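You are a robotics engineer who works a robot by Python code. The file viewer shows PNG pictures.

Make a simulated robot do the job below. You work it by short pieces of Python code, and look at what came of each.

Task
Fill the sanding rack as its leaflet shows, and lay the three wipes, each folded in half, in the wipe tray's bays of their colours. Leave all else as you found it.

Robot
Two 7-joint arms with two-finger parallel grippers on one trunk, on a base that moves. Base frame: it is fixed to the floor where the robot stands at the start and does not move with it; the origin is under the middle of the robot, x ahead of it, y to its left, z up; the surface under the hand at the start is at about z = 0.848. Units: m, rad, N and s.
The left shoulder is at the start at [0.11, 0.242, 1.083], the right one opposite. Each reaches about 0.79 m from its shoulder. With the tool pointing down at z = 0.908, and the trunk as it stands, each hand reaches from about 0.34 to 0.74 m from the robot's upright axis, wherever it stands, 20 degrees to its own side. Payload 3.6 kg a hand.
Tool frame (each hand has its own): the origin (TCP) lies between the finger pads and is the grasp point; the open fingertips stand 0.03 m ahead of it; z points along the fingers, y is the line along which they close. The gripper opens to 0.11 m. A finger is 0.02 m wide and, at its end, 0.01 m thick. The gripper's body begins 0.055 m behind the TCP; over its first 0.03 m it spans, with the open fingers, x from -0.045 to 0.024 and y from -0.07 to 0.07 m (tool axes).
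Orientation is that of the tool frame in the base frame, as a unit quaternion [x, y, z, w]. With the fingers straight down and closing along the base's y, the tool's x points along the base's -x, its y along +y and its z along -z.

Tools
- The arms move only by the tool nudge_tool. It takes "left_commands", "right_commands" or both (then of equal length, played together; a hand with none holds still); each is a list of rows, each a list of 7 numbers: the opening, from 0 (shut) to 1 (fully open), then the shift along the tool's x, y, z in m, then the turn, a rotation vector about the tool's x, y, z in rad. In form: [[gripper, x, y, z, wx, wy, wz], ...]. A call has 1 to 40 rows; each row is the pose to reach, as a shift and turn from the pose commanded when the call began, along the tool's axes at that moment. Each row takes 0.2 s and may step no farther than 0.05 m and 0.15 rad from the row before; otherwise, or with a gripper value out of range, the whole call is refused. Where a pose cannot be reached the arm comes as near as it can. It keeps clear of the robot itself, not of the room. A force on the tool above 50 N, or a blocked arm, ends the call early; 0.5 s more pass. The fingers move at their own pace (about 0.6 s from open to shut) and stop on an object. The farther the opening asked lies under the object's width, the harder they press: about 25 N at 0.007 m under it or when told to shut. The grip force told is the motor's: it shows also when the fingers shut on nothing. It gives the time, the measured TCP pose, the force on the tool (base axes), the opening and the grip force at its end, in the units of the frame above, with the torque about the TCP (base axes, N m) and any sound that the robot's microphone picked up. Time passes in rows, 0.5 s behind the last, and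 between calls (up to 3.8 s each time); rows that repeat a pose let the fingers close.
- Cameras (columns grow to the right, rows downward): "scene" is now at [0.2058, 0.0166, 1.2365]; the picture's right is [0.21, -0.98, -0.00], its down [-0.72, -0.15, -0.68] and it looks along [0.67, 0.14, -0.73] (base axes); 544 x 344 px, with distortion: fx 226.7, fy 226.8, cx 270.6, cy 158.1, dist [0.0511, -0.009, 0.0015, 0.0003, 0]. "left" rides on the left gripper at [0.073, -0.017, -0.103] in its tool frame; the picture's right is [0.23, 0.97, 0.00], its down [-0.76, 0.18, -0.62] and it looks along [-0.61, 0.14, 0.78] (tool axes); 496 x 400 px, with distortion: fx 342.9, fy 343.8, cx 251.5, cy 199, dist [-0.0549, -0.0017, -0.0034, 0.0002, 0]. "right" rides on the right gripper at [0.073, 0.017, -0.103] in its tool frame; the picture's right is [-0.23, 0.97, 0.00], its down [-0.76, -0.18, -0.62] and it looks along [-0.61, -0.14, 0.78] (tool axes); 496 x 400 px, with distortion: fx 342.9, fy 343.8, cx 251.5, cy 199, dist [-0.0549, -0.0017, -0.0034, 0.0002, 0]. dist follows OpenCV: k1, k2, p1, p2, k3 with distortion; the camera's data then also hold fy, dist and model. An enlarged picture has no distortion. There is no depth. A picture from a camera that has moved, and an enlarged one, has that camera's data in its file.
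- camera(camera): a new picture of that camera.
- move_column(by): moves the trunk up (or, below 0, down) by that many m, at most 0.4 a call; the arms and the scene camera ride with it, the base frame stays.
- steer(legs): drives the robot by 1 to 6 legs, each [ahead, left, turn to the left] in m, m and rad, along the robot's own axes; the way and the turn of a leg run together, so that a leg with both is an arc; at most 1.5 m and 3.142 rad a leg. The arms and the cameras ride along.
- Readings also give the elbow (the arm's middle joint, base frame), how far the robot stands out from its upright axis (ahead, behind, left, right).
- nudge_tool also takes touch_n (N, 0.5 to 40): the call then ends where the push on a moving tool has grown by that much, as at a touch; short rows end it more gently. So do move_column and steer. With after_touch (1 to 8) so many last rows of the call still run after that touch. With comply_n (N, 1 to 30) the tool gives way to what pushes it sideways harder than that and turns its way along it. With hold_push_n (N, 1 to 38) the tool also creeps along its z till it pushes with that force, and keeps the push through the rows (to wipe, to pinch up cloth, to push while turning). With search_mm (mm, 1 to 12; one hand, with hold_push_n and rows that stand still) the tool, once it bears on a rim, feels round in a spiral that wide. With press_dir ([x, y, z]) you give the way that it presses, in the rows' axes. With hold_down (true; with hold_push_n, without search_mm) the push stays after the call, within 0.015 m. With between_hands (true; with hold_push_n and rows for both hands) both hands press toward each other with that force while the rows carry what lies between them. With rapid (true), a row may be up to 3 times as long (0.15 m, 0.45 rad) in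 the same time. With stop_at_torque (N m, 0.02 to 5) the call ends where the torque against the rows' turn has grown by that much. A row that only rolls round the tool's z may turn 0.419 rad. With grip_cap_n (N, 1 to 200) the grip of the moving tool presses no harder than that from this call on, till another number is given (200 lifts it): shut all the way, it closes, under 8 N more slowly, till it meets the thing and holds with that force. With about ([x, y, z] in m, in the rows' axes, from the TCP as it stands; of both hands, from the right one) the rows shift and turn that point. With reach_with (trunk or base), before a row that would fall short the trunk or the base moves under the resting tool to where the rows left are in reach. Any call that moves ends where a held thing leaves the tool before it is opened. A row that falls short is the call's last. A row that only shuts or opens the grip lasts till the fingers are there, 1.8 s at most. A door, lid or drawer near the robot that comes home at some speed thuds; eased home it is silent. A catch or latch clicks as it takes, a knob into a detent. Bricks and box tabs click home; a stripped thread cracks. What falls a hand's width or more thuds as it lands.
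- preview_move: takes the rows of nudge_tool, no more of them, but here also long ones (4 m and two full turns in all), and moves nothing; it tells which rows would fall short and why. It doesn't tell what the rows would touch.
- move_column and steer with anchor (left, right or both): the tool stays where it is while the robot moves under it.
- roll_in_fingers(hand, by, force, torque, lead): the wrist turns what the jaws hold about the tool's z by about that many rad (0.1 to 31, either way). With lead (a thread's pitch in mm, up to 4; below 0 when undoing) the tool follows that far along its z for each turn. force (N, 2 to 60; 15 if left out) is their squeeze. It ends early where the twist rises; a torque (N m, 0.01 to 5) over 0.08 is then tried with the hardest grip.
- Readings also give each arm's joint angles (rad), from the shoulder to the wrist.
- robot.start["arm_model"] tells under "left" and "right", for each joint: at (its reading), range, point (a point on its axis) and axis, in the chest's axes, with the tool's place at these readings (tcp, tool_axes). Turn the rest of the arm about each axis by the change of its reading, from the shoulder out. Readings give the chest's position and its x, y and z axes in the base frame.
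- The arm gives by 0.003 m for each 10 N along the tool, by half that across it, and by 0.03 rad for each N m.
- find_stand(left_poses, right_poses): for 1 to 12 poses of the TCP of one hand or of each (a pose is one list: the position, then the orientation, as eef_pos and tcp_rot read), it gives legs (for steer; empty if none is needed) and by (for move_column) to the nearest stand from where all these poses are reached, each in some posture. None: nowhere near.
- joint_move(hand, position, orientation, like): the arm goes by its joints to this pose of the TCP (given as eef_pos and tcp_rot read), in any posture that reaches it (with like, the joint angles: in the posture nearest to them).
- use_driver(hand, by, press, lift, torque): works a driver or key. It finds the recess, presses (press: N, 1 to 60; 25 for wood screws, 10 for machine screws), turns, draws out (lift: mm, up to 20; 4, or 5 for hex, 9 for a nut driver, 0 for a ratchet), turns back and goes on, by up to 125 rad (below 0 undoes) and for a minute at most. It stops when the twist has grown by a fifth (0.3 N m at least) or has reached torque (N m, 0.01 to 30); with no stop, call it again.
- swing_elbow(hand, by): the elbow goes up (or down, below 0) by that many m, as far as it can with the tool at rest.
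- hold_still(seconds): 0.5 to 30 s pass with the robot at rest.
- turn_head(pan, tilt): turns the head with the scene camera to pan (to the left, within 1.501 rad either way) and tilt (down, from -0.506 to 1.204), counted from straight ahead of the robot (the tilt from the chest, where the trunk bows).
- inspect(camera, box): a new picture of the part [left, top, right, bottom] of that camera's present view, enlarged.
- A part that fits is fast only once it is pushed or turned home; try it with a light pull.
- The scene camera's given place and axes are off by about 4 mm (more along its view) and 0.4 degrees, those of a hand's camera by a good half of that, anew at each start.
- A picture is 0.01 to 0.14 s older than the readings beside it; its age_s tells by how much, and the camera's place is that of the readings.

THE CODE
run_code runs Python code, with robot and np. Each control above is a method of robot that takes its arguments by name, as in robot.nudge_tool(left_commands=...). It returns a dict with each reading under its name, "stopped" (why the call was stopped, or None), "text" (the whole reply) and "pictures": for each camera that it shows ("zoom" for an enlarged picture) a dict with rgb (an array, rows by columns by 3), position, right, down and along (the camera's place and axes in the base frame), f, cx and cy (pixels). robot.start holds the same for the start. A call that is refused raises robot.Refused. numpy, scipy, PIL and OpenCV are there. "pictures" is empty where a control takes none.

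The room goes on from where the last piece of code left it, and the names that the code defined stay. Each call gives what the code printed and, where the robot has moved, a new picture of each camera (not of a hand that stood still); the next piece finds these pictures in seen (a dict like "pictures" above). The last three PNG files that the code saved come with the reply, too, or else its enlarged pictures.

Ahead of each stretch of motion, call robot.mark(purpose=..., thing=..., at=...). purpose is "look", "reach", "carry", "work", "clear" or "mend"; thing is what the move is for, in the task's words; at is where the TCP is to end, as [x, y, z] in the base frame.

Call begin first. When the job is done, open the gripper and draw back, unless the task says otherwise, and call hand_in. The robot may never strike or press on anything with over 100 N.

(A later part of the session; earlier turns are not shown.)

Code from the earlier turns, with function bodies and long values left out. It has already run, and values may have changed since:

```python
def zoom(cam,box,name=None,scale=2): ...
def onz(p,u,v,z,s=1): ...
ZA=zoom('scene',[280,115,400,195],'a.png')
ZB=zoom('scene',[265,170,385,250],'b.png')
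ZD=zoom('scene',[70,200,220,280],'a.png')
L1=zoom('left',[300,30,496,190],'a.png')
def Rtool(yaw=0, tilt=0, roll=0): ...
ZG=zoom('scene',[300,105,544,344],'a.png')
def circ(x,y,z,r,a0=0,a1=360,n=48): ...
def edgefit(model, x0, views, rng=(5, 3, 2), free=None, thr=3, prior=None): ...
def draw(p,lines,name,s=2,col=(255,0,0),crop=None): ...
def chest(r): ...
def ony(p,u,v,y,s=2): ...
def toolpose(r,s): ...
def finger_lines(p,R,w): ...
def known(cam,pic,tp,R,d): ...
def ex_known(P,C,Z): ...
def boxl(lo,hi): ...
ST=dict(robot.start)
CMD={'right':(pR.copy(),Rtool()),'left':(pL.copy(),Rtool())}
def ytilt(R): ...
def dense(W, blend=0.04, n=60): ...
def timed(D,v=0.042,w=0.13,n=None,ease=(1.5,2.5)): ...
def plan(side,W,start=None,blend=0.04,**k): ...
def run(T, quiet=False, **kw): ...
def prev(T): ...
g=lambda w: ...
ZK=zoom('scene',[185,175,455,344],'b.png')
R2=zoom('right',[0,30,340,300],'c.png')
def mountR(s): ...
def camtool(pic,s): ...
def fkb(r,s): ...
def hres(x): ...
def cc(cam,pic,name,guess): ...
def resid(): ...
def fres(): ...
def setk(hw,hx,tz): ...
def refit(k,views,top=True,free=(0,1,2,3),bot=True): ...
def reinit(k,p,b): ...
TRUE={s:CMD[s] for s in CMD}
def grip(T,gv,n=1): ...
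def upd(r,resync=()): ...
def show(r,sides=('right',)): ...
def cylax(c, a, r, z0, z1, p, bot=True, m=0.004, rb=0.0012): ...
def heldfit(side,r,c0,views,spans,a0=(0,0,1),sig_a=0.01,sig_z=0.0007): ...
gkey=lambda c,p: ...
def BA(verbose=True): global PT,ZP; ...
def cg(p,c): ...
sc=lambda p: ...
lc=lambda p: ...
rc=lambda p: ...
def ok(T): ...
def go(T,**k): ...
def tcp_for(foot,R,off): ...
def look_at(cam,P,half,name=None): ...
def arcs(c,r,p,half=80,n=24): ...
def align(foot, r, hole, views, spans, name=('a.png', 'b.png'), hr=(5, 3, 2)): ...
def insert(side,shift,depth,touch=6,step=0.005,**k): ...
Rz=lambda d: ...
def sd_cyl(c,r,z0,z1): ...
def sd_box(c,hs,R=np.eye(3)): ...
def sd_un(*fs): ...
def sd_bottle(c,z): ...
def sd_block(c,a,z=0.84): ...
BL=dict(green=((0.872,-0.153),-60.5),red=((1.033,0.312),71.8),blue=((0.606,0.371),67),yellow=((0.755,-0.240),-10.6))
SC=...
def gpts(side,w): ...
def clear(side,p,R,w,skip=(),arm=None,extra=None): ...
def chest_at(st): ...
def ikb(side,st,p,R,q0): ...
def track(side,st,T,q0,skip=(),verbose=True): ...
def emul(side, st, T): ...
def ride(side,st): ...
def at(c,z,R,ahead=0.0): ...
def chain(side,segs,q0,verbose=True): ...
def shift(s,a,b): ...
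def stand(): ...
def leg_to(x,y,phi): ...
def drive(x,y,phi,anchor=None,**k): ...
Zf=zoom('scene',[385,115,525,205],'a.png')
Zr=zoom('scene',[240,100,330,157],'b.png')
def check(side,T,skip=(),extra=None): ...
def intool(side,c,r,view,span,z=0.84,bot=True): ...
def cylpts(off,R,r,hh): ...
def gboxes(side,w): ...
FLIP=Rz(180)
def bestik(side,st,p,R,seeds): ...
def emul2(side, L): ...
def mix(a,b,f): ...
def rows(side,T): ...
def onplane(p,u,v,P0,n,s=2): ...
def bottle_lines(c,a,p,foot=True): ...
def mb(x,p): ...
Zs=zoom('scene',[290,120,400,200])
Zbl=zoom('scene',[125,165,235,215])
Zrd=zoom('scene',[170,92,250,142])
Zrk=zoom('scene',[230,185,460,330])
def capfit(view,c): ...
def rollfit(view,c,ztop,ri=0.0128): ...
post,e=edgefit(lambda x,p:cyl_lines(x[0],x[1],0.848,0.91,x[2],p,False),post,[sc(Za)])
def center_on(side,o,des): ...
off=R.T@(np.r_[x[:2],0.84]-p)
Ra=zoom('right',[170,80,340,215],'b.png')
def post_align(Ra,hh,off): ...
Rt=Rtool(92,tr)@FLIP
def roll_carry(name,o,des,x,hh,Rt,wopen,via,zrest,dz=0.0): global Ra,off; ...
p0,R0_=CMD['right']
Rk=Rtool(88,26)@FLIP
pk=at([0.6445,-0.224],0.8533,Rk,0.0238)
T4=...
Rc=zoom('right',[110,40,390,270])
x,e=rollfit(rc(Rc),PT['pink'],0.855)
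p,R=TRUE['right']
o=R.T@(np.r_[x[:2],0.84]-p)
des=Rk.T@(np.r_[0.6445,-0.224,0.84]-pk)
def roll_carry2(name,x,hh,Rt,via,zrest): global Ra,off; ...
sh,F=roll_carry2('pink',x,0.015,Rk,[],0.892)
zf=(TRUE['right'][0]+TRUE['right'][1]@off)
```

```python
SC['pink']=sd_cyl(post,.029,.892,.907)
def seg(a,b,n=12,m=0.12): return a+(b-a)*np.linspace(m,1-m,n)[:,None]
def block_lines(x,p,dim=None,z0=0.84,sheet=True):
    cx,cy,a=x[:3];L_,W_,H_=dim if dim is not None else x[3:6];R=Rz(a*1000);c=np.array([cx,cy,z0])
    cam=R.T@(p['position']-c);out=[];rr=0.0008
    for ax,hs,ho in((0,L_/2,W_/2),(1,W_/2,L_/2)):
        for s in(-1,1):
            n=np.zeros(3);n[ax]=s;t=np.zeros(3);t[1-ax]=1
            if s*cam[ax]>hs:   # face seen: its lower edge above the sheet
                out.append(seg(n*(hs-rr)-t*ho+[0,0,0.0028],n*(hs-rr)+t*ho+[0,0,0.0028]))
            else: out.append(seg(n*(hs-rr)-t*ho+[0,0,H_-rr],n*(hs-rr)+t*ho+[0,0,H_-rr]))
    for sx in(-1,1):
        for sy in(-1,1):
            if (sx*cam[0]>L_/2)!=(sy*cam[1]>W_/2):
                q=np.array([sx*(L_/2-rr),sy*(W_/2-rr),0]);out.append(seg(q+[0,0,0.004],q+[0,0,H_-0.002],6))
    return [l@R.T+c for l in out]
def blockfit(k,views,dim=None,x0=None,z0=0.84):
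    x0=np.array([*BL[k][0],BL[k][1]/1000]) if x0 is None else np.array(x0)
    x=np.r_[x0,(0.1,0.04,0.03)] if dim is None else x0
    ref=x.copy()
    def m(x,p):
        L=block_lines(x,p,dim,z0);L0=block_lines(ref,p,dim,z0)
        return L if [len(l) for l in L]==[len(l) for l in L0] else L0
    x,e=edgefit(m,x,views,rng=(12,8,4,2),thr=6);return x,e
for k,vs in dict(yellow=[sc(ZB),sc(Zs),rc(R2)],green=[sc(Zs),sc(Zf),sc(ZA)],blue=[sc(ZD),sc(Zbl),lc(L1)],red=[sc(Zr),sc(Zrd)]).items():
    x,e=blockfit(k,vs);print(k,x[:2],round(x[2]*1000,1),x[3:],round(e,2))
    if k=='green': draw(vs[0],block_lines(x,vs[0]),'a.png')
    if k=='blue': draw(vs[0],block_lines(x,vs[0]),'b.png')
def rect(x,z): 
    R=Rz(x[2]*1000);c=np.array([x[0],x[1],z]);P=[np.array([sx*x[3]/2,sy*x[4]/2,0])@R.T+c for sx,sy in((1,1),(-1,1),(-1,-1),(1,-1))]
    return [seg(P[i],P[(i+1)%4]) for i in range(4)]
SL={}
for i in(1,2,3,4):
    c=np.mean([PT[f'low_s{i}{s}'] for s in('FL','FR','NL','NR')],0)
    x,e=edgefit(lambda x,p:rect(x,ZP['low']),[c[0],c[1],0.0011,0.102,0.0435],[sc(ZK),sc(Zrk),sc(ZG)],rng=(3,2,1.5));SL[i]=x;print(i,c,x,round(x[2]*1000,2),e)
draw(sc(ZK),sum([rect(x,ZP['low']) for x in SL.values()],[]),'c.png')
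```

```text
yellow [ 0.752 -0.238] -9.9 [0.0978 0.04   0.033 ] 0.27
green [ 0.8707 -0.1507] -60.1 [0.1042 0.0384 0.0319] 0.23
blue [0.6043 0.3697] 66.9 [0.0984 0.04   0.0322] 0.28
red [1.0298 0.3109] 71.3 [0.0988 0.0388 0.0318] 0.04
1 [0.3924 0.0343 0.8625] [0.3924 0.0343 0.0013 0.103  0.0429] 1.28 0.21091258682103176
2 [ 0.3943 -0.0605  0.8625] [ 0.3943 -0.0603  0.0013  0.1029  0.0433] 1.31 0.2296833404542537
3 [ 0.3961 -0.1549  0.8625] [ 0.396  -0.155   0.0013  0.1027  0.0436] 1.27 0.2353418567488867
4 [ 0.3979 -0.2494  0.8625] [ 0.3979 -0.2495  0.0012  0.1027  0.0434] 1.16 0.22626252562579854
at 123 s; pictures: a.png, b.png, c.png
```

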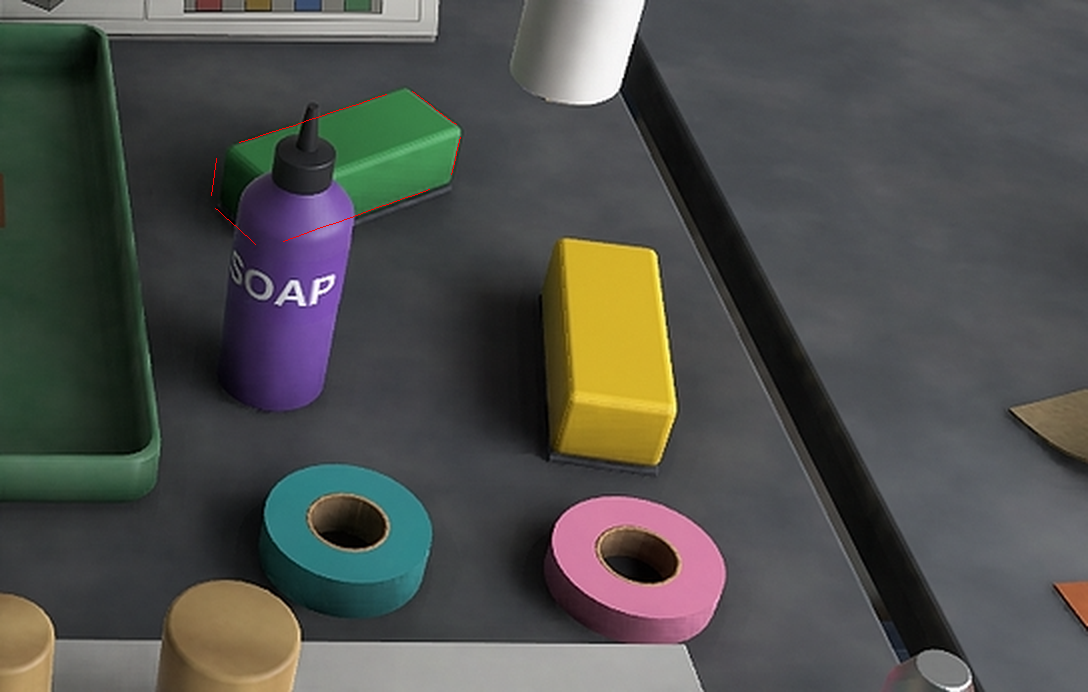

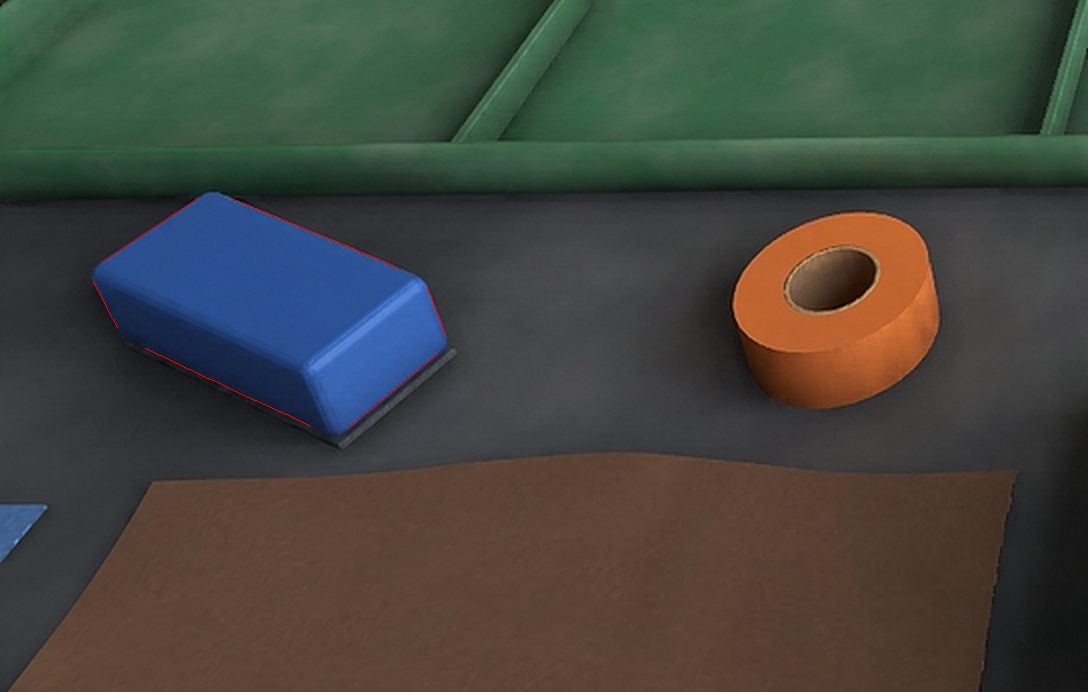

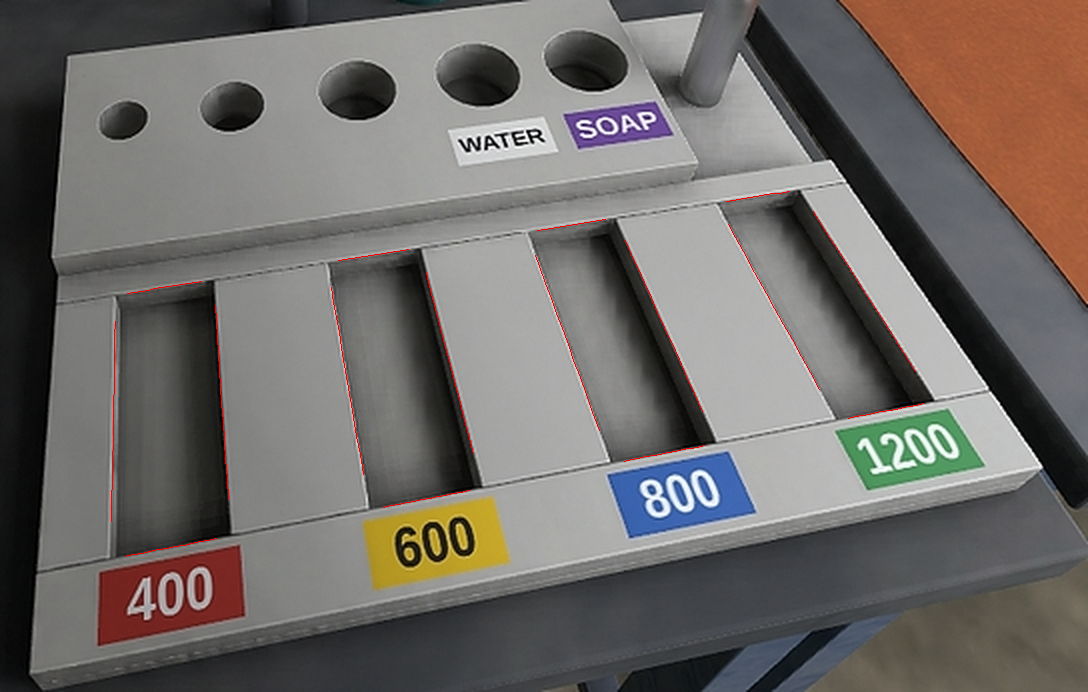

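```python
DIM=(0.1,0.04,0.032)
for k,vs in dict(yellow=[sc(ZB),sc(Zs)],green=[sc(Zs),sc(Zf),sc(ZA)],blue=[sc(ZD),sc(Zbl),lc(L1)],red=[sc(Zr),sc(Zrd)]).items():
    x,e=blockfit(k,vs,DIM);print(k,x[:2],round(x[2]*1000,1),round(e,2));BL[k]=(tuple(x[:2]),x[2]*1000);SC[k]=sd_block(*BL[k])
for i in SL: SL[i][2]=0.00125
def blockgrasp(c,R,zb=0.84,low=0.0185):
    # TCP so that the finger tips' lowest corner is `low` above the block's bottom, tips over its middle
    tipz=zb+low+0.01*abs(R[2,0]);return np.array([c[0],c[1],tipz+0.004*(-R[2,2])])-R[:,2]*0.026
p0,R0_=CMD['right']
for ty in(16,20):
    Ry=Rtool(BL['yellow'][1],ty)@FLIP;py=blockgrasp(BL['yellow'][0],Ry)
    T4=plan('right',[(p0+[-0.001,-0.006,0.07],R0_,g(.07),0.025),([0.64,-0.25,1.02],Rtool(35,22)@FLIP,g(.066),0.06),(py+[-0.015,0,0.06],Ry,g(.066),0.04),(py,Ry)],start=(p0,R0_,g(.07)),ease=(2,3.5))
    check('right',T4);print(ok({'right':T4}))
    R4_=Rtool(1.25,ty)@FLIP;pl=blockgrasp(SL[2],R4_,0.848)
    T5=plan('right',[(py+[-0.02,0,0.17],Ry,g(.05)),([0.52,-0.13,1.06],R4_),(pl+[0,0,0.12],R4_),(pl,R4_)],start=T4[-1])
    check('right',T5,('yellow',));print(ok({'right':T4+T5}),len(T4+T5))
```

```text
yellow [ 0.7531 -0.2383] -10.2 0.27
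green [ 0.8715 -0.1526] -58.5 0.3
blue [0.6042 0.3695] 66.7 0.45
red [1.0295 0.3109] 69.4 0.51
right rows 19 ikerr 0.0001 q [ 1.44  0.46 -1.27  0.6  -2.4   1.44  0.09] [('pink', 6), ('yellow', 12), ('teal', 15), ('table', 19)]
True
right rows 18 ikerr 0.0002 q [ 1.44  0.65 -1.69  2.32 -2.83  1.94  1.22] [('deck', 4), ('table', 27), ('soap', 53), ('water', 54)]
True 37
right rows 19 ikerr 0.0001 q [ 1.4   0.53 -1.26  0.78 -2.46  1.4   0.22] [('pink', 6), ('yellow', 12), ('teal', 15), ('table', 18)]
True
right rows 18 ikerr 0.0001 q [ 1.58  0.61 -1.87  2.36 -2.83  1.85  1.4 ] [('deck', 3), ('table', 26), ('soap', 53), ('water', 54)]
True 37
at 123 s; pictures: scene
```

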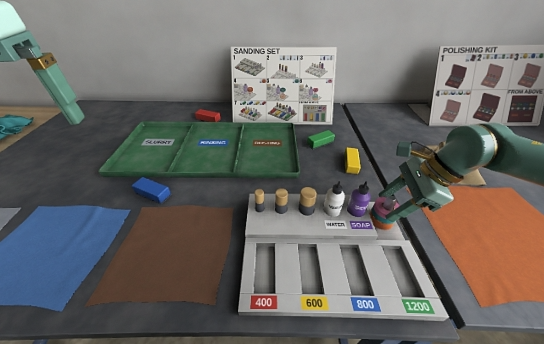

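```python
ty=16;Ry=Rtool(-10,ty)@FLIP;py=blockgrasp([0.7526,-0.2382],Ry)
T4=plan('right',[(p0+[-0.001,-0.006,0.07],R0_,g(.07),0.025),([0.64,-0.25,1.02],Rtool(35,22)@FLIP,g(.066),0.06),(py+[-0.012,0,0.055],Ry,g(.066),0.04),(py,Ry)],start=(p0,R0_,g(.07)),ease=(2,3.5))
assert check('right',T4,('table',))>3;assert ok({'right':T4})
robot.mark(purpose='clear',thing='pink roll',at=list(p0+[-0.001,-0.006,0.07]))
r=go({'right':[(p0,R0_,g(.07))]},quiet=True)
robot.mark(purpose='reach',thing='yellow block',at=list(py))
r=go({'right':T4})
Rc=zoom('right',[80,0,420,270])
x,e=blockfit('yellow',[rc(Rc)],DIM);print(x,e)
draw(rc(Rc),block_lines(x,rc(Rc),DIM),'a.png')
Zg=zoom('scene',[275,105,365,162],'b.png');x,e=blockfit('green',[sc(Zg)]);print('green',x,e)
```

```text
right rows 19 ikerr 0.0001 q [ 1.44  0.46 -1.27  0.61 -2.4   1.44  0.09] [('pink', 6), ('yellow', 12), ('teal', 15), ('post', 23)]
t 128.1 stopped: None
  right [ 0.7467 -0.2374  0.888 ] err mm [ 1.2 -0.4 -2. ] rot [-3. -1. -0.] yaw/tilt [170.   16.1] F [-1.0, 0.7, 0.5] T [0.02, 0.01, 0.02] w 0.0662 gf 0.1 q [1.433, 0.464, -1.26, 0.614, -2.417, 1.443, 0.098]
  * right joints allow a turn about the tool's z of [2.967, -3.142]
[ 0.7532 -0.2388 -0.0102] 0.26417316372058885
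green [ 0.8714 -0.1524 -0.0599  0.0994  0.0381  0.0323] 0.16312736085053964
at 128 s; pictures: scene, right, a.png, b.png
```

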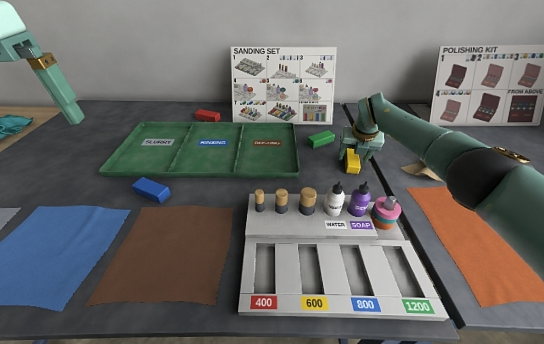

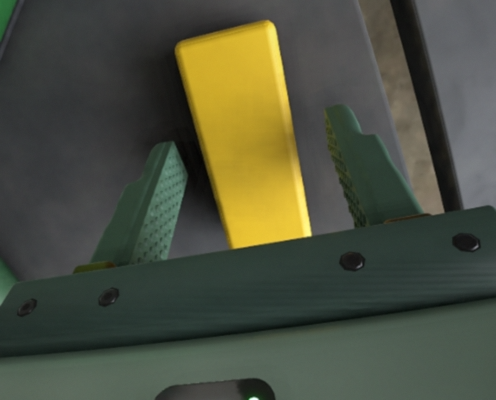

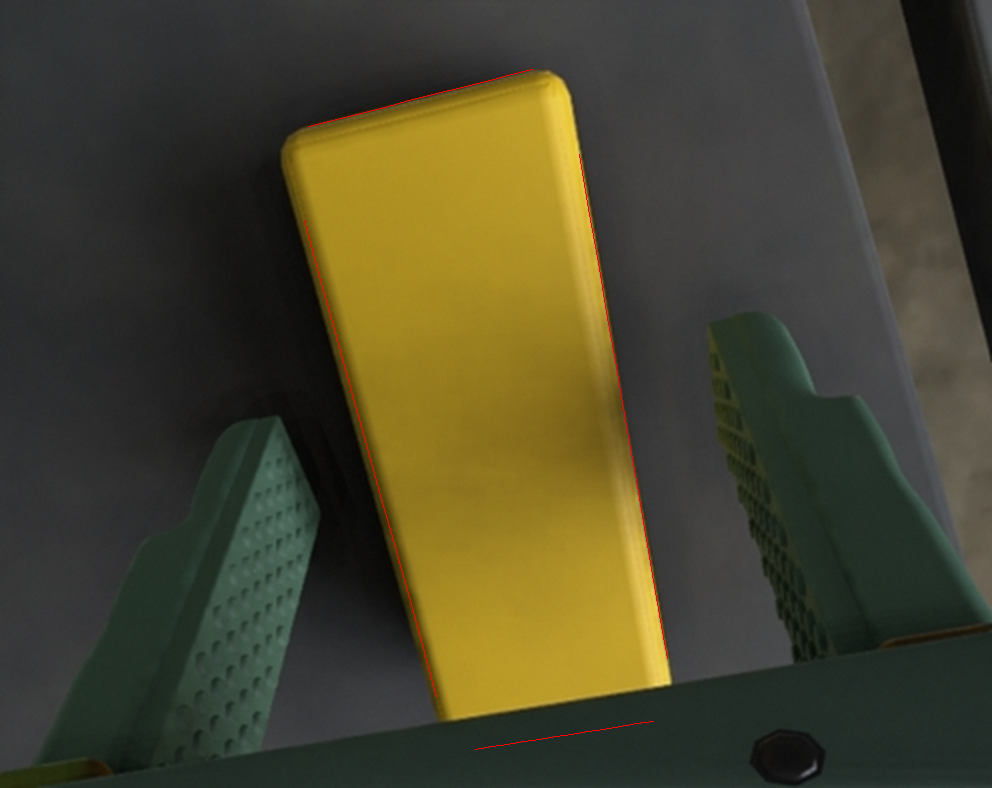

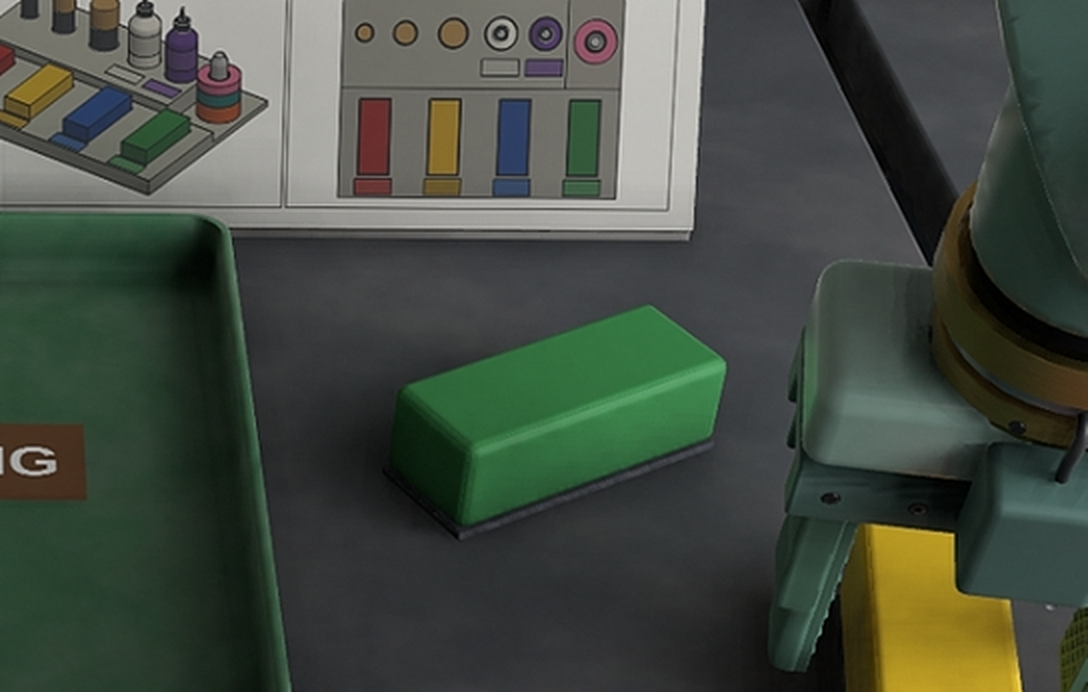

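```python
p1,R0_=CMD['right']
r=go({'right':[(p1+[0,0,0.001],R0_,g(0.055)),(p1+[0,0,0.001],R0_,0.0)]})
assert 0.036<r['right_grip_width']<0.042
Rc=zoom('right',[80,0,420,270]);x,e=blockfit('yellow',[rc(Rc)],DIM,[0.7532,-0.2385,-0.010]);print(x,e)
Zy=look_at('scene',[0.72,-0.235,0.855],46);x2,e=blockfit('yellow',[sc(Zy)],DIM,[0.7532,-0.2385,-0.010]);print(x2,e)
draw(sc(Zy),block_lines(x2,sc(Zy),DIM),'c.png')
p,R=TRUE['right'];off=R.T@(np.r_[x[:2],0.84]-p);print(off,R.T@(np.r_[x2[:2],0.84]-p));off[1]=0
def boxpts(off,R,a):
    G=np.array([[i,j,k] for i in np.linspace(-.05,.05,9) for j in(-.02,0,.02) for k in(0,.016,.032)]);return off+(G@Rz(a).T)@R
EX=(boxpts(off,Ry,-10),0.04)
R4_=Rtool(1.25,ty)@FLIP;hov=tcp_for([SL[2][0],SL[2][1],0.868],R4_,off)
T=plan('right',[(p1+[-0.03,0.01,0.17],Ry,0,0.09),([0.47,-0.10,1.06],R4_,0,0.07),(hov+[0,0,0.07],R4_,0,0.04),(hov,R4_,0)],ease=(1.5,3))
assert check('right',T[1:-2],('yellow','table'),EX)>10
robot.mark(purpose='carry',thing='yellow block',at=list(hov-[0,0,0.02]))
r=go({'right':T})
Za=look_at('scene',[0.39,-0.06,0.865],70);Ra=zoom('right',[80,0,420,270])
p,R=TRUE['right'];F=p+R@off;print(F)
for v,n in((sc(Za),'a.png'),(rc(Ra),'b.png')): draw(v,block_lines([F[0],F[1],0.00125],v,DIM,F[2])+rect(SL[2],ZP['low']),n)
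```

```text
t 128.7 stopped: None
  right [ 0.7477 -0.2392  0.8902] err mm [ 2.1 -2.3 -0.9] rot [-3.  1. -2.] yaw/tilt [169.9  16. ] F [-0.2, 0.3, -0.6] T [0.03, 0.0, 0.01] w 0.039 gf 25.2 q [1.435, 0.463, -1.262, 0.614, -2.417, 1.445, 0.096]
  * right joints allow a turn about the tool's z of [2.967, -3.142]
[ 0.7547 -0.2415 -0.0103] 0.3282790317406633
[ 0.7546 -0.2389 -0.0102] 0.27778580677068077
[-0.0068  0.0008  0.0503] [-0.0074 -0.0017  0.0501]
right rows 14 ikerr 0.0001 q [ 1.44  0.66 -1.51  2.37 -2.82  2.14  1.09] [('top', 25), ('water', 25), ('deck', 32), ('soap', 36)]
t 132.6 stopped: None
  right [ 0.3883 -0.0608  0.9171] err mm [ 1.4 -0.3 -1.1] rot [-1. -2. -6.] yaw/tilt [-179.1   16.1] F [-0.2, 0.2, -0.8] T [-0.03, 0.01, -0.01] w 0.039 gf 25.1 q [1.562, 0.644, -1.751, 2.351, -2.731, 1.899, 1.299]
  * right joints allow a turn about the tool's z of [1.745, -5.061]
[ 0.3957 -0.0607  0.8669]
at 133 s; pictures: scene, right, c.png, a.png, b.png
```

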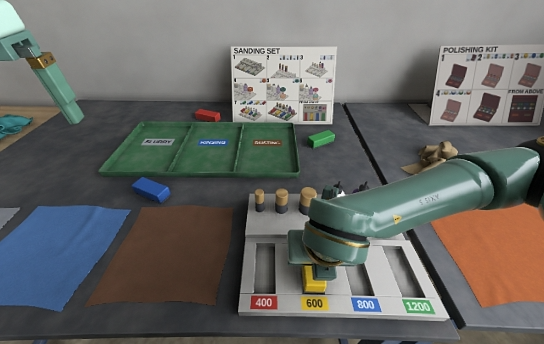

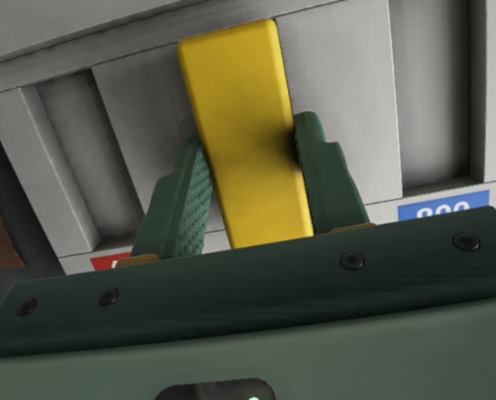

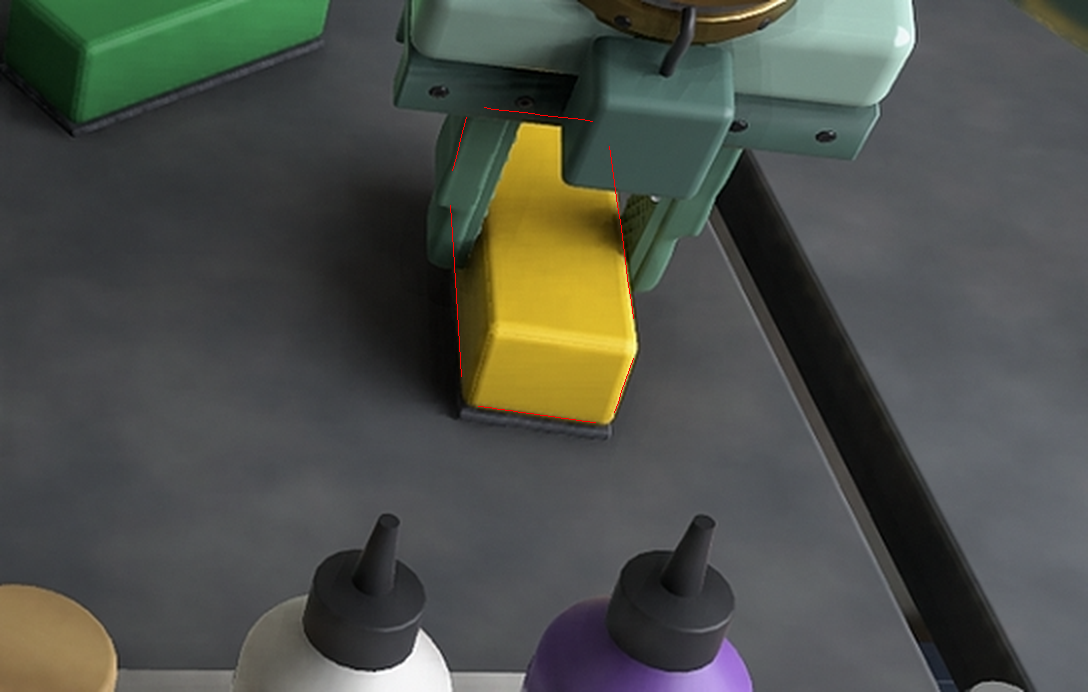

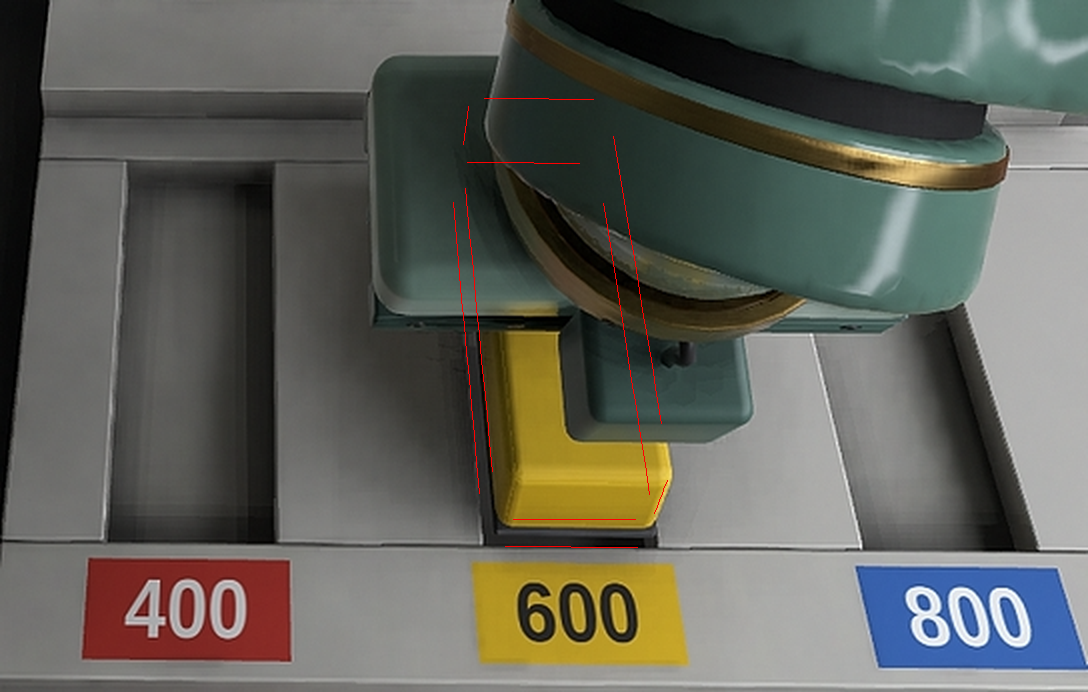

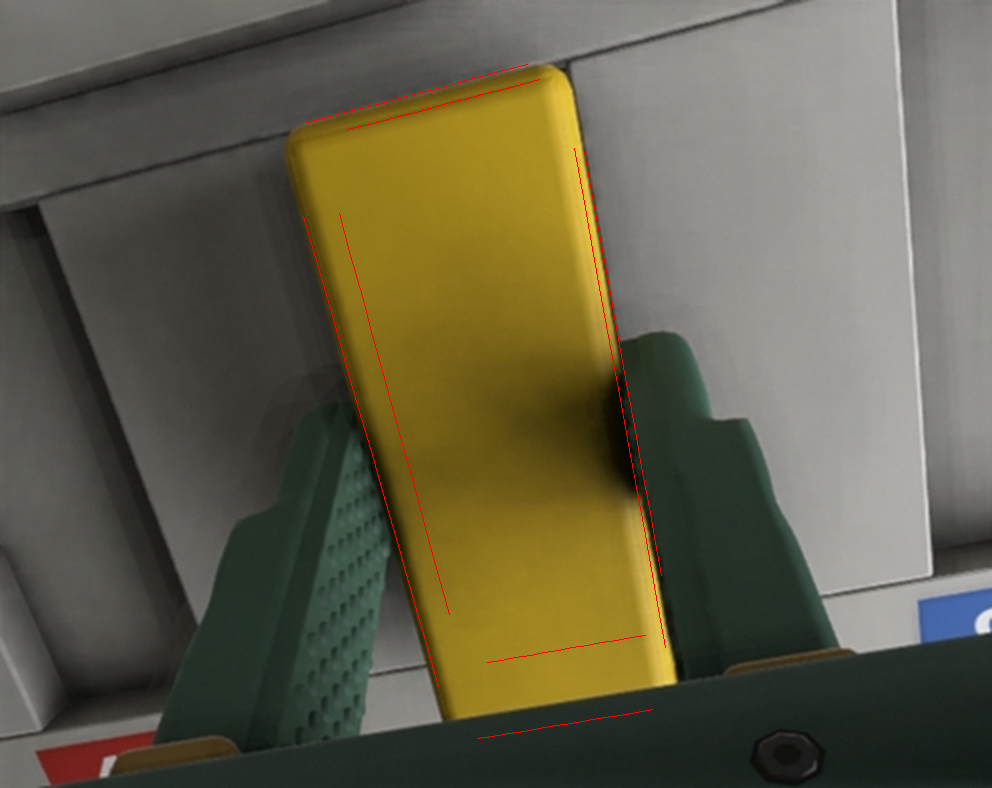

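```python
Zb=look_at('scene',[0.345,-0.06,0.865],46,'a.png')
def rackfit(view,ids,rng=(10,5,2)):
    c0=np.array([0.395,-0.1,0])
    def m(x,p):
        R=Rz(x[2]*1000);return [(l-c0)@R.T+c0+[x[0],x[1],0] for i in ids for l in rect(SL[i],ZP['low'])]
    x,e=edgefit(m,[0,0,0],[view],rng=rng,thr=8)
    f=lambda P:(np.r_[P[:2],0]-c0)@Rz(x[2]*1000).T+c0+[x[0],x[1],0]
    return x,e,m(x,view),f
Rf=zoom('right',[0,0,496,400]);xr,e,ls,f=rackfit(rc(Rf),(1,3));xb,e2=blockfit('yellow',[rc(Ra)],DIM,[F[0],F[1],0.00125],F[2])
print('hand: rack',xr,e,'slot',f(SL[2])[:2],'block',xb,e2,'diff mm',(f(SL[2])[:2]-xb[:2])*1000,'yaw diff',1.25+xr[2]*1000-xb[2]*1000)
draw(rc(Rf),ls+block_lines(xb,rc(Rf),DIM,F[2]),'b.png')
```

```text
hand: rack [ 0.0018  0.0003 -0.0001] 0.31045226836453693 slot [ 0.3961 -0.0599] block [ 0.3955 -0.0617  0.001 ] 0.38653672832750086 diff mm [0.6575 1.7223] yaw diff 0.14860112622861543
at 133 s; pictures: a.png, b.png
```

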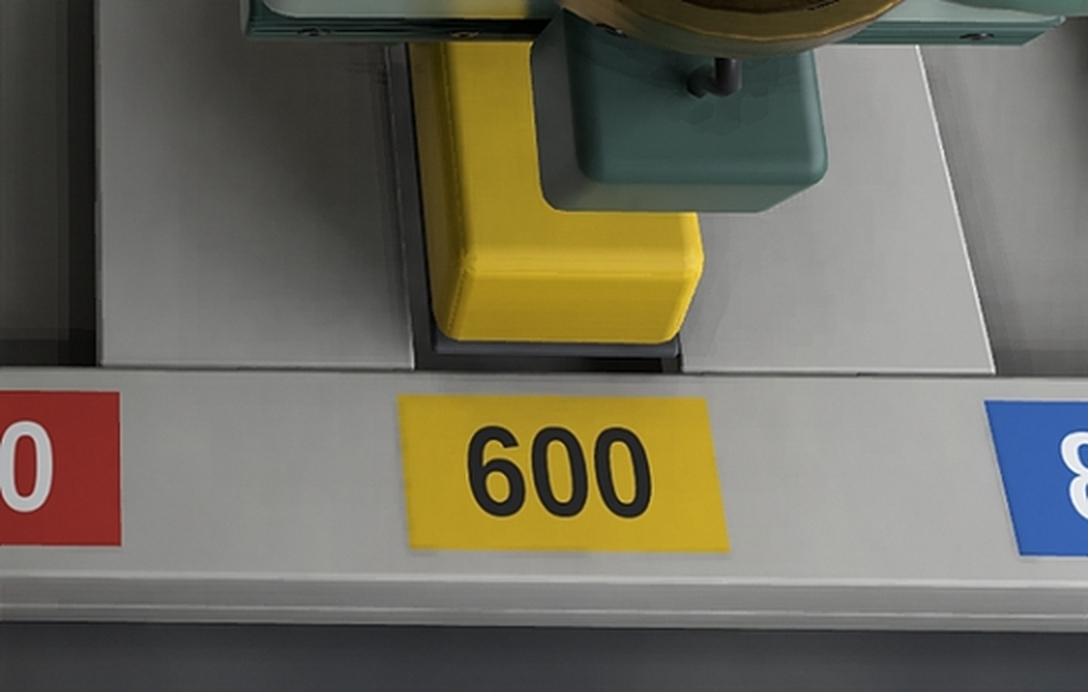

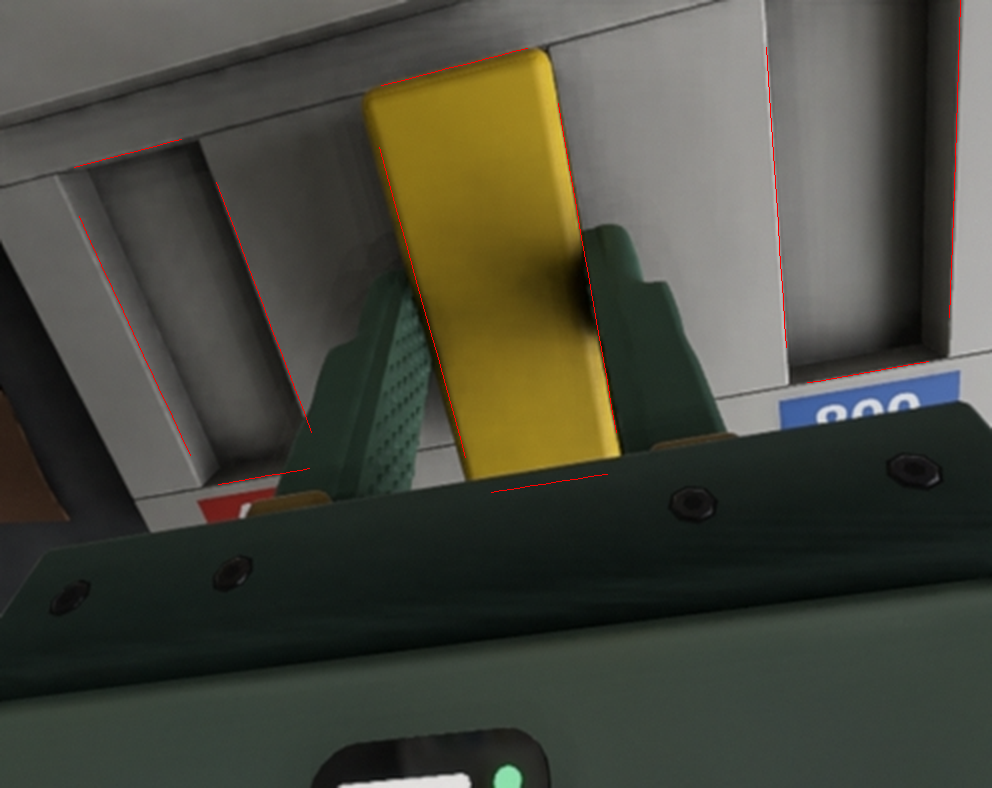

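```python
q=sc(Zb);b=(onz(q,437,353,F[2],2)+onz(q,678,358,F[2],2))/2;s_=(onz(q,415,369,ZP['low'],2)+onz(q,684,373,ZP['low'],2))/2
d=s_-b+[0.0015,0,0];print(b,s_,d*1000)
sh=(d[:2]+np.array([0.0007,0.0013]))/2;print(sh)
assert np.linalg.norm(sh)<0.003
r=insert('right',sh,F[2]-0.848+0.004,touch=6,step=0.004)
zf=(TRUE['right'][0]+TRUE['right'][1]@off);print(zf)
```

```text
[ 0.3438 -0.0623  0.8669] [ 0.343  -0.0614  0.8625] [ 0.7302  0.847  -4.387 ]
[0.0007 0.0011]
t 134.6 stopped: stopped in row 7 (right hand): the force on the tool changed by as much as was asked; the commanded pose now lies on the row's line, as far along as the tool got
  right [ 0.3888 -0.06    0.8969] err mm [0. 0. 0.] rot [-0.  0. -0.] yaw/tilt [-179.    16.1] F [-0.5, 0.2, -0.8] T [0.04, -0.02, 0.0] w 0.039 gf 25.4 q [1.569, 0.628, -1.829, 2.321, -2.735, 1.817, 1.356]
  * right joints allow a turn about the tool's z of [1.745, -5.061]
  * stopped in row 7 (right hand) the force on the tool changed by as much as was asked; the commanded pose now lies on the row's line, as far along as the tool got
[ 0.3962 -0.0599  0.8467]
at 135 s; pictures: scene, right
```

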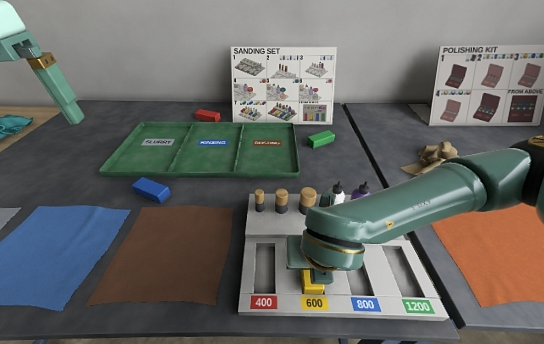

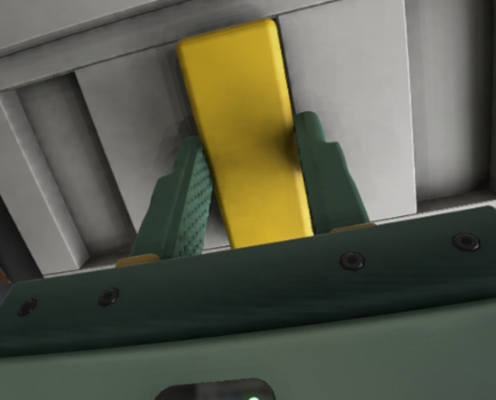

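```python
SC['yellow']=sd_block(SL[2],1.25,0.848)
BL['green']=((0.8714,-0.1524),-59.9);BL['red']=((1.0297,0.311),71.0)
s=tuple(stand());S_b=(0.12,0,32,0.1);S_c=(0.0,0.0,0,0.1);S_d=(0.15,0.28,-60,0.1);S_e=(-0.03,0.31,-25,0.1)
Rg=Rtool(-59.9,0)@FLIP;pg=blockgrasp(BL['green'][0],Rg);Rg2=Rtool(1.25,0)@FLIP;pg2=blockgrasp(SL[4],Rg2,0.848)
p0,R0_=CMD['right'];up=np.array([0,0,0.16])
print('right',emul2('right',[(s,p0+up,R0_),(S_b,pg+up,Rg),(S_b,pg,Rg),(S_b,pg+up,Rg),(S_c,pg2+up,Rg2),(S_c,pg2,Rg2)]))
for nm,F_ in(('cam near',np.eye(3)),('cam far',FLIP)):
    Rb=Rtool(66.8,0)@F_;pb=blockgrasp(BL['blue'][0],Rb);Rb2=Rtool(1.25,0)@F_;pb2=blockgrasp(SL[3],Rb2,0.848)
    L=[(S_b,pb+up,Rb),(S_b,pb,Rb),(S_b,pb+up,Rb)]
    print(nm,'blue pick',emul2('left',L))
    L+=[(S_c,[0.42,0.1,1.05],Rb2),(S_c,pb2+up*0.6,Rb2),(S_c,pb2,Rb2)];print(nm,'blue place',emul2('left',L))
    q=np.array(ST['left_joint angles'])
    for st,p,R in L:
        q,e,A=ikb('left',st,p,R,q);print('   ',q.round(2),round(e,3))
    q=np.array([1.8,0.7,-1.7,1.2,-2,1.7,0.0])
    for st,p,R in L:
        q,e,A=ikb('left',st,p,R,q);print('  B',q.round(2),round(e,3))
```

```text
right every row is in reach
cam near blue pick every row is in reach
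cam near blue place left hand would fall short: row 5, 6 (row 5: the arm would meet the other arm; short by 0.103 m and 0.0 rad; the last pose is in reach with the trunk moved by -0.25 m; with reach_with the robot looks for a place from which the rows are in reach)
    [ 2.03  0.03 -2.09  0.88  2.66 -1.7   1.84] 0.0
    [ 1.74 -0.01 -2.16  0.8   2.42 -1.4   1.72] 0.0
    [ 2.03  0.03 -2.08  0.88  2.65 -1.7   1.84] 0.0
    [ 2.27  0.47 -2.03  1.97  2.39 -1.46  1.76] 0.0
    [ 2.07 -0.33 -1.95  1.31  2.46 -1.43  1.91] 0.0
    [ 1.85 -0.37 -2.07  1.25  2.25 -1.3   1.9 ] 0.0
  B [ 1.95  0.07 -1.87  0.88 -1.79  1.82 -2.34] 0.0
  B [ 1.65  0.04 -1.89  0.8  -1.85  1.54 -2.23] 0.0
  B [ 1.95  0.07 -1.87  0.88 -1.78  1.82 -2.34] 0.0
  B [ 2.08  0.53 -1.81  1.97 -1.81  1.69 -2.25] 0.0
  B [ 1.9  -0.28 -1.77  1.31 -1.83  1.65 -2.07] 0.0
  B [ 1.7  -0.31 -1.9   1.25 -1.91  1.5  -2.01] 0.0
cam far blue pick every row is in reach
cam far blue place left hand would fall short: row 5, 6 (row 5: the arm would meet the other arm; short by 0.082 m and 0.0 rad; the last pose is in reach with the trunk moved by -0.25 m; with reach_with the robot looks for a place from which the rows are in reach)
    [ 1.69  0.07 -1.26  0.88  2.15 -2.23 -0.95] 0.0
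    [ 1.4   0.04 -1.26  0.8   1.74 -1.89 -1.21] 0.0
    [ 1.65  0.06 -1.17  0.88  2.1  -2.3  -0.92] 0.0
    [ 1.57  0.5  -1.21  1.98  2.48 -2.41 -0.76] 0.0
    [ 1.45 -0.3  -1.28  1.31  2.08 -2.34 -0.74] 0.0
    [ 1.19 -0.3  -1.3   1.25  1.73 -2.22 -0.92] 0.0
  B [ 1.86  0.09 -1.66  0.88 -2.05  1.95  0.76] 0.0
  B [ 1.56  0.06 -1.66  0.8  -2.12  1.66  0.86] 0.0
  B [ 1.86  0.09 -1.66  0.88 -2.05  1.95  0.76] 0.0
  B [ 1.89  0.55 -1.59  1.98 -2.03  1.92  0.82] 0.0
  B [ 1.76 -0.26 -1.62  1.31 -2.1   1.84  1.01] 0.0
  B [ 1.57 -0.28 -1.73  1.25 -2.19  1.69  1.05] 0.0
at 135 s; pictures: scene
```

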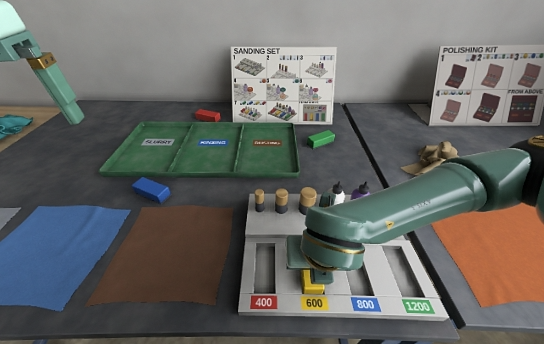

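```python
robot.mark(purpose='clear',thing='yellow block',at=list(p0+[0,0,0.12]))
T=plan('right',[(p0+[0,0,0.12],R0_,g(.058),0.07),([0.50,-0.22,1.06],Rtool(-45,4)@FLIP,g(.066))],start=(p0,R0_,g(.058)))
assert check('right',T,('deck',))>3;assert ok({'right':T})
r=go({'right':[(p0,R0_,g(.058))]},quiet=True)
r=go({'right':T})
Zy=look_at('scene',[0.39,-0.06,0.865],70,'a.png')
robot.mark(purpose='reach',thing='green and blue blocks',at=list(pg))
r=drive(*S_b[:3])
```

```text
right rows 12 ikerr 0.0001 q [ 1.89  1.07 -1.57  1.97 -2.22  2.1   1.14] [('yellow', 8), ('table', 38), ('soap', 52), ('top', 55)]
t 138.2 stopped: None
  right [ 0.5006 -0.2217  1.0613] err mm [ 0.6 -1.7  1.3] rot [ 4. -4.  1.] yaw/tilt [135.1   4. ] F [0.4, -0.2, 0.2] T [-0.02, -0.03, 0.02] w 0.0661 gf 0.0 q [1.871, 1.077, -1.539, 1.974, -2.234, 2.115, 1.136]
  * right joints allow a turn about the tool's z of [2.269, -4.189]
t 140.6 stopped: None
  left [0.3885 0.4815 1.2124] err mm [0. 0. 0.] rot [0. 0. 0.] yaw/tilt [32.6  0.7] F [-0.2, -0.4, 0.1] T [-0.01, 0.03, -0.01] w 0.1101 gf 0.0 q [2.525, 0.759, -2.035, 1.585, 2.831, -2.082, 1.44]
  right [ 0.666  -0.0193  1.0601] err mm [0. 0. 0.] rot [-0.  0.  0.] yaw/tilt [156.8   4.1] F [0.9, 0.1, 0.7] T [-0.01, 0.01, 0.0] w 0.0661 gf 0.1 q [1.871, 1.077, -1.541, 1.974, -2.234, 2.117, 1.134]
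leg [ 0.112 -0.043  0.379] stand [ 0.1211 -0.0008 32.0467  0.0995] [0.1204, -0.0004, 0.562] [0.532, 0.31, 0.514, 0.569]
at 141 s; pictures: scene, right, left, a.png
```

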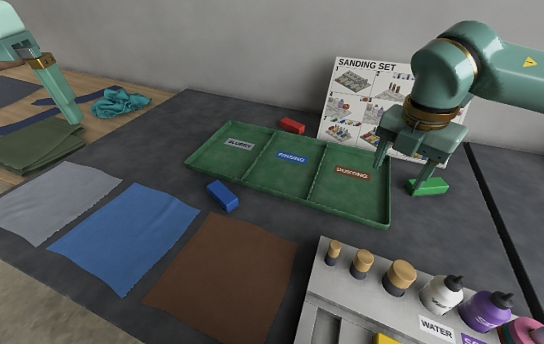

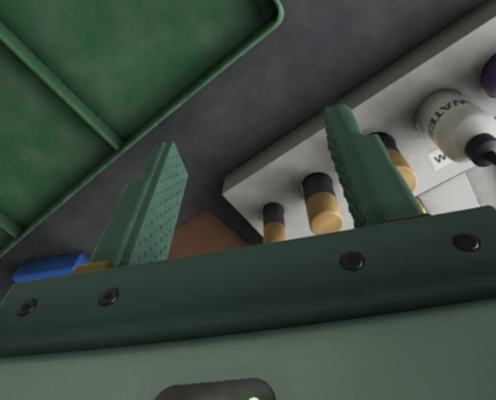

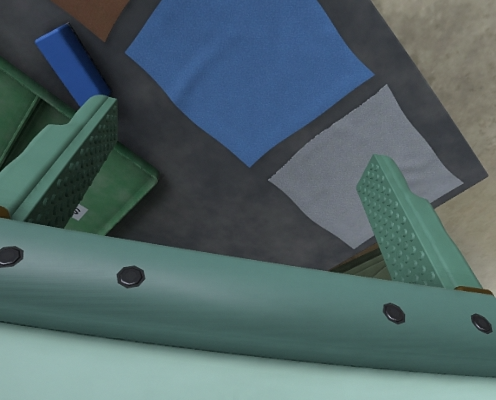

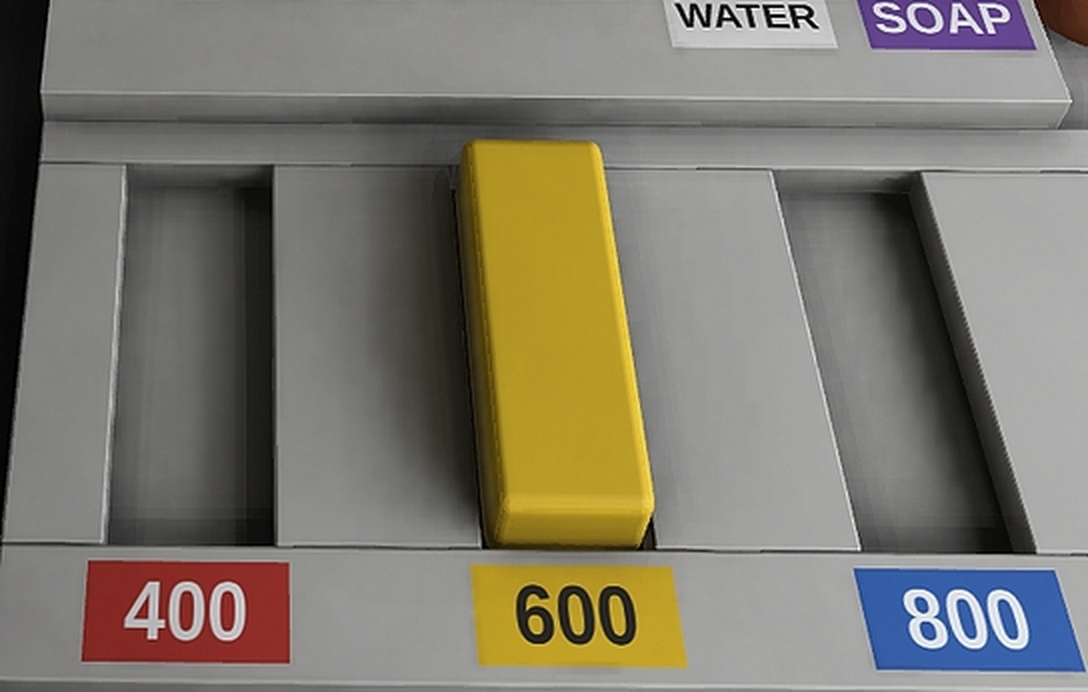

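```python
Rb=Rtool(66.8,0);pb=blockgrasp(BL['blue'][0],Rb)+[0,0,0.0005];pg=blockgrasp(BL['green'][0],Rg)+[0,0,0.0005]
TL=plan('left',[(pb+[-0.01,0.005,0.09],Rb,g(.066),0.06),(pb,Rb)],ease=(1.5,3.5))
TR=plan('right',[(pg+[-0.01,0.005,0.09],Rg,g(.066),0.06),(pg,Rg)],ease=(1.5,3.5),n=len(TL))
assert check('left',TL)>5 and check('right',TR)>5
r=go({'left':TL,'right':TR})
Rc=zoom('right',[80,0,420,270]);Lc=zoom('left',[80,0,420,270])
xg,e=blockfit('green',[rc(Rc)],DIM);print(xg,e);xb,e=blockfit('blue',[lc(Lc)],DIM);print(xb,e)
for s_,x in(('right',xg),('left',xb)):
    p,R=TRUE[s_];print(s_,R.T@(np.r_[x[:2],0.84]-p))
draw(rc(Rc),block_lines(xg,rc(Rc),DIM),'a.png');draw(lc(Lc),block_lines(xb,lc(Lc),DIM),'b.png')
```

```text
left rows 13 ikerr 0.0001 q [ 1.74  0.   -2.13  0.81  2.4  -1.41  1.73] [('blue', 12), ('table', 19), ('tray', 25), ('deck', 376)]
right rows 13 ikerr 0.0001 q [ 1.47  0.93 -1.5   0.85 -2.09  1.65  1.03] [('green', 12), ('table', 19), ('tray', 62), ('big', 131)]
t 144.1 stopped: None
  left [0.6044 0.3722 0.889 ] err mm [ 0.2  2.7 -0. ] rot [  5.   2. -10.] yaw/tilt [66.2  0.3] F [-1.0, -0.1, 0.0] T [0.02, 0.01, 0.01] w 0.0656 gf 0.1 q [1.716, 0.026, -2.047, 0.831, 2.318, -1.452, 1.765]
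  right [ 0.8722 -0.1541  0.8889] err mm [ 0.8 -1.7 -0.1] rot [ 2.  3. -2.] yaw/tilt [120.    0.2] F [-0.1, -1.0, 0.0] T [-0.03, 0.02, -0.01] w 0.0661 gf 0.1 q [1.464, 0.935, -1.48, 0.855, -2.11, 1.663, 1.018]
  * left joints allow a turn about the tool's z of [4.887, -1.396]
  * right joints allow a turn about the tool's z of [2.094, -4.014]
[ 0.873  -0.154  -0.0595] 0.30537973507455257
[0.6074 0.3697 0.0664] 0.5817416527958367
right [ 0.0005 -0.0008  0.0489]
left [ 0.0013 -0.004   0.049 ]
at 144 s; pictures: scene, right, left, a.png, b.png
```

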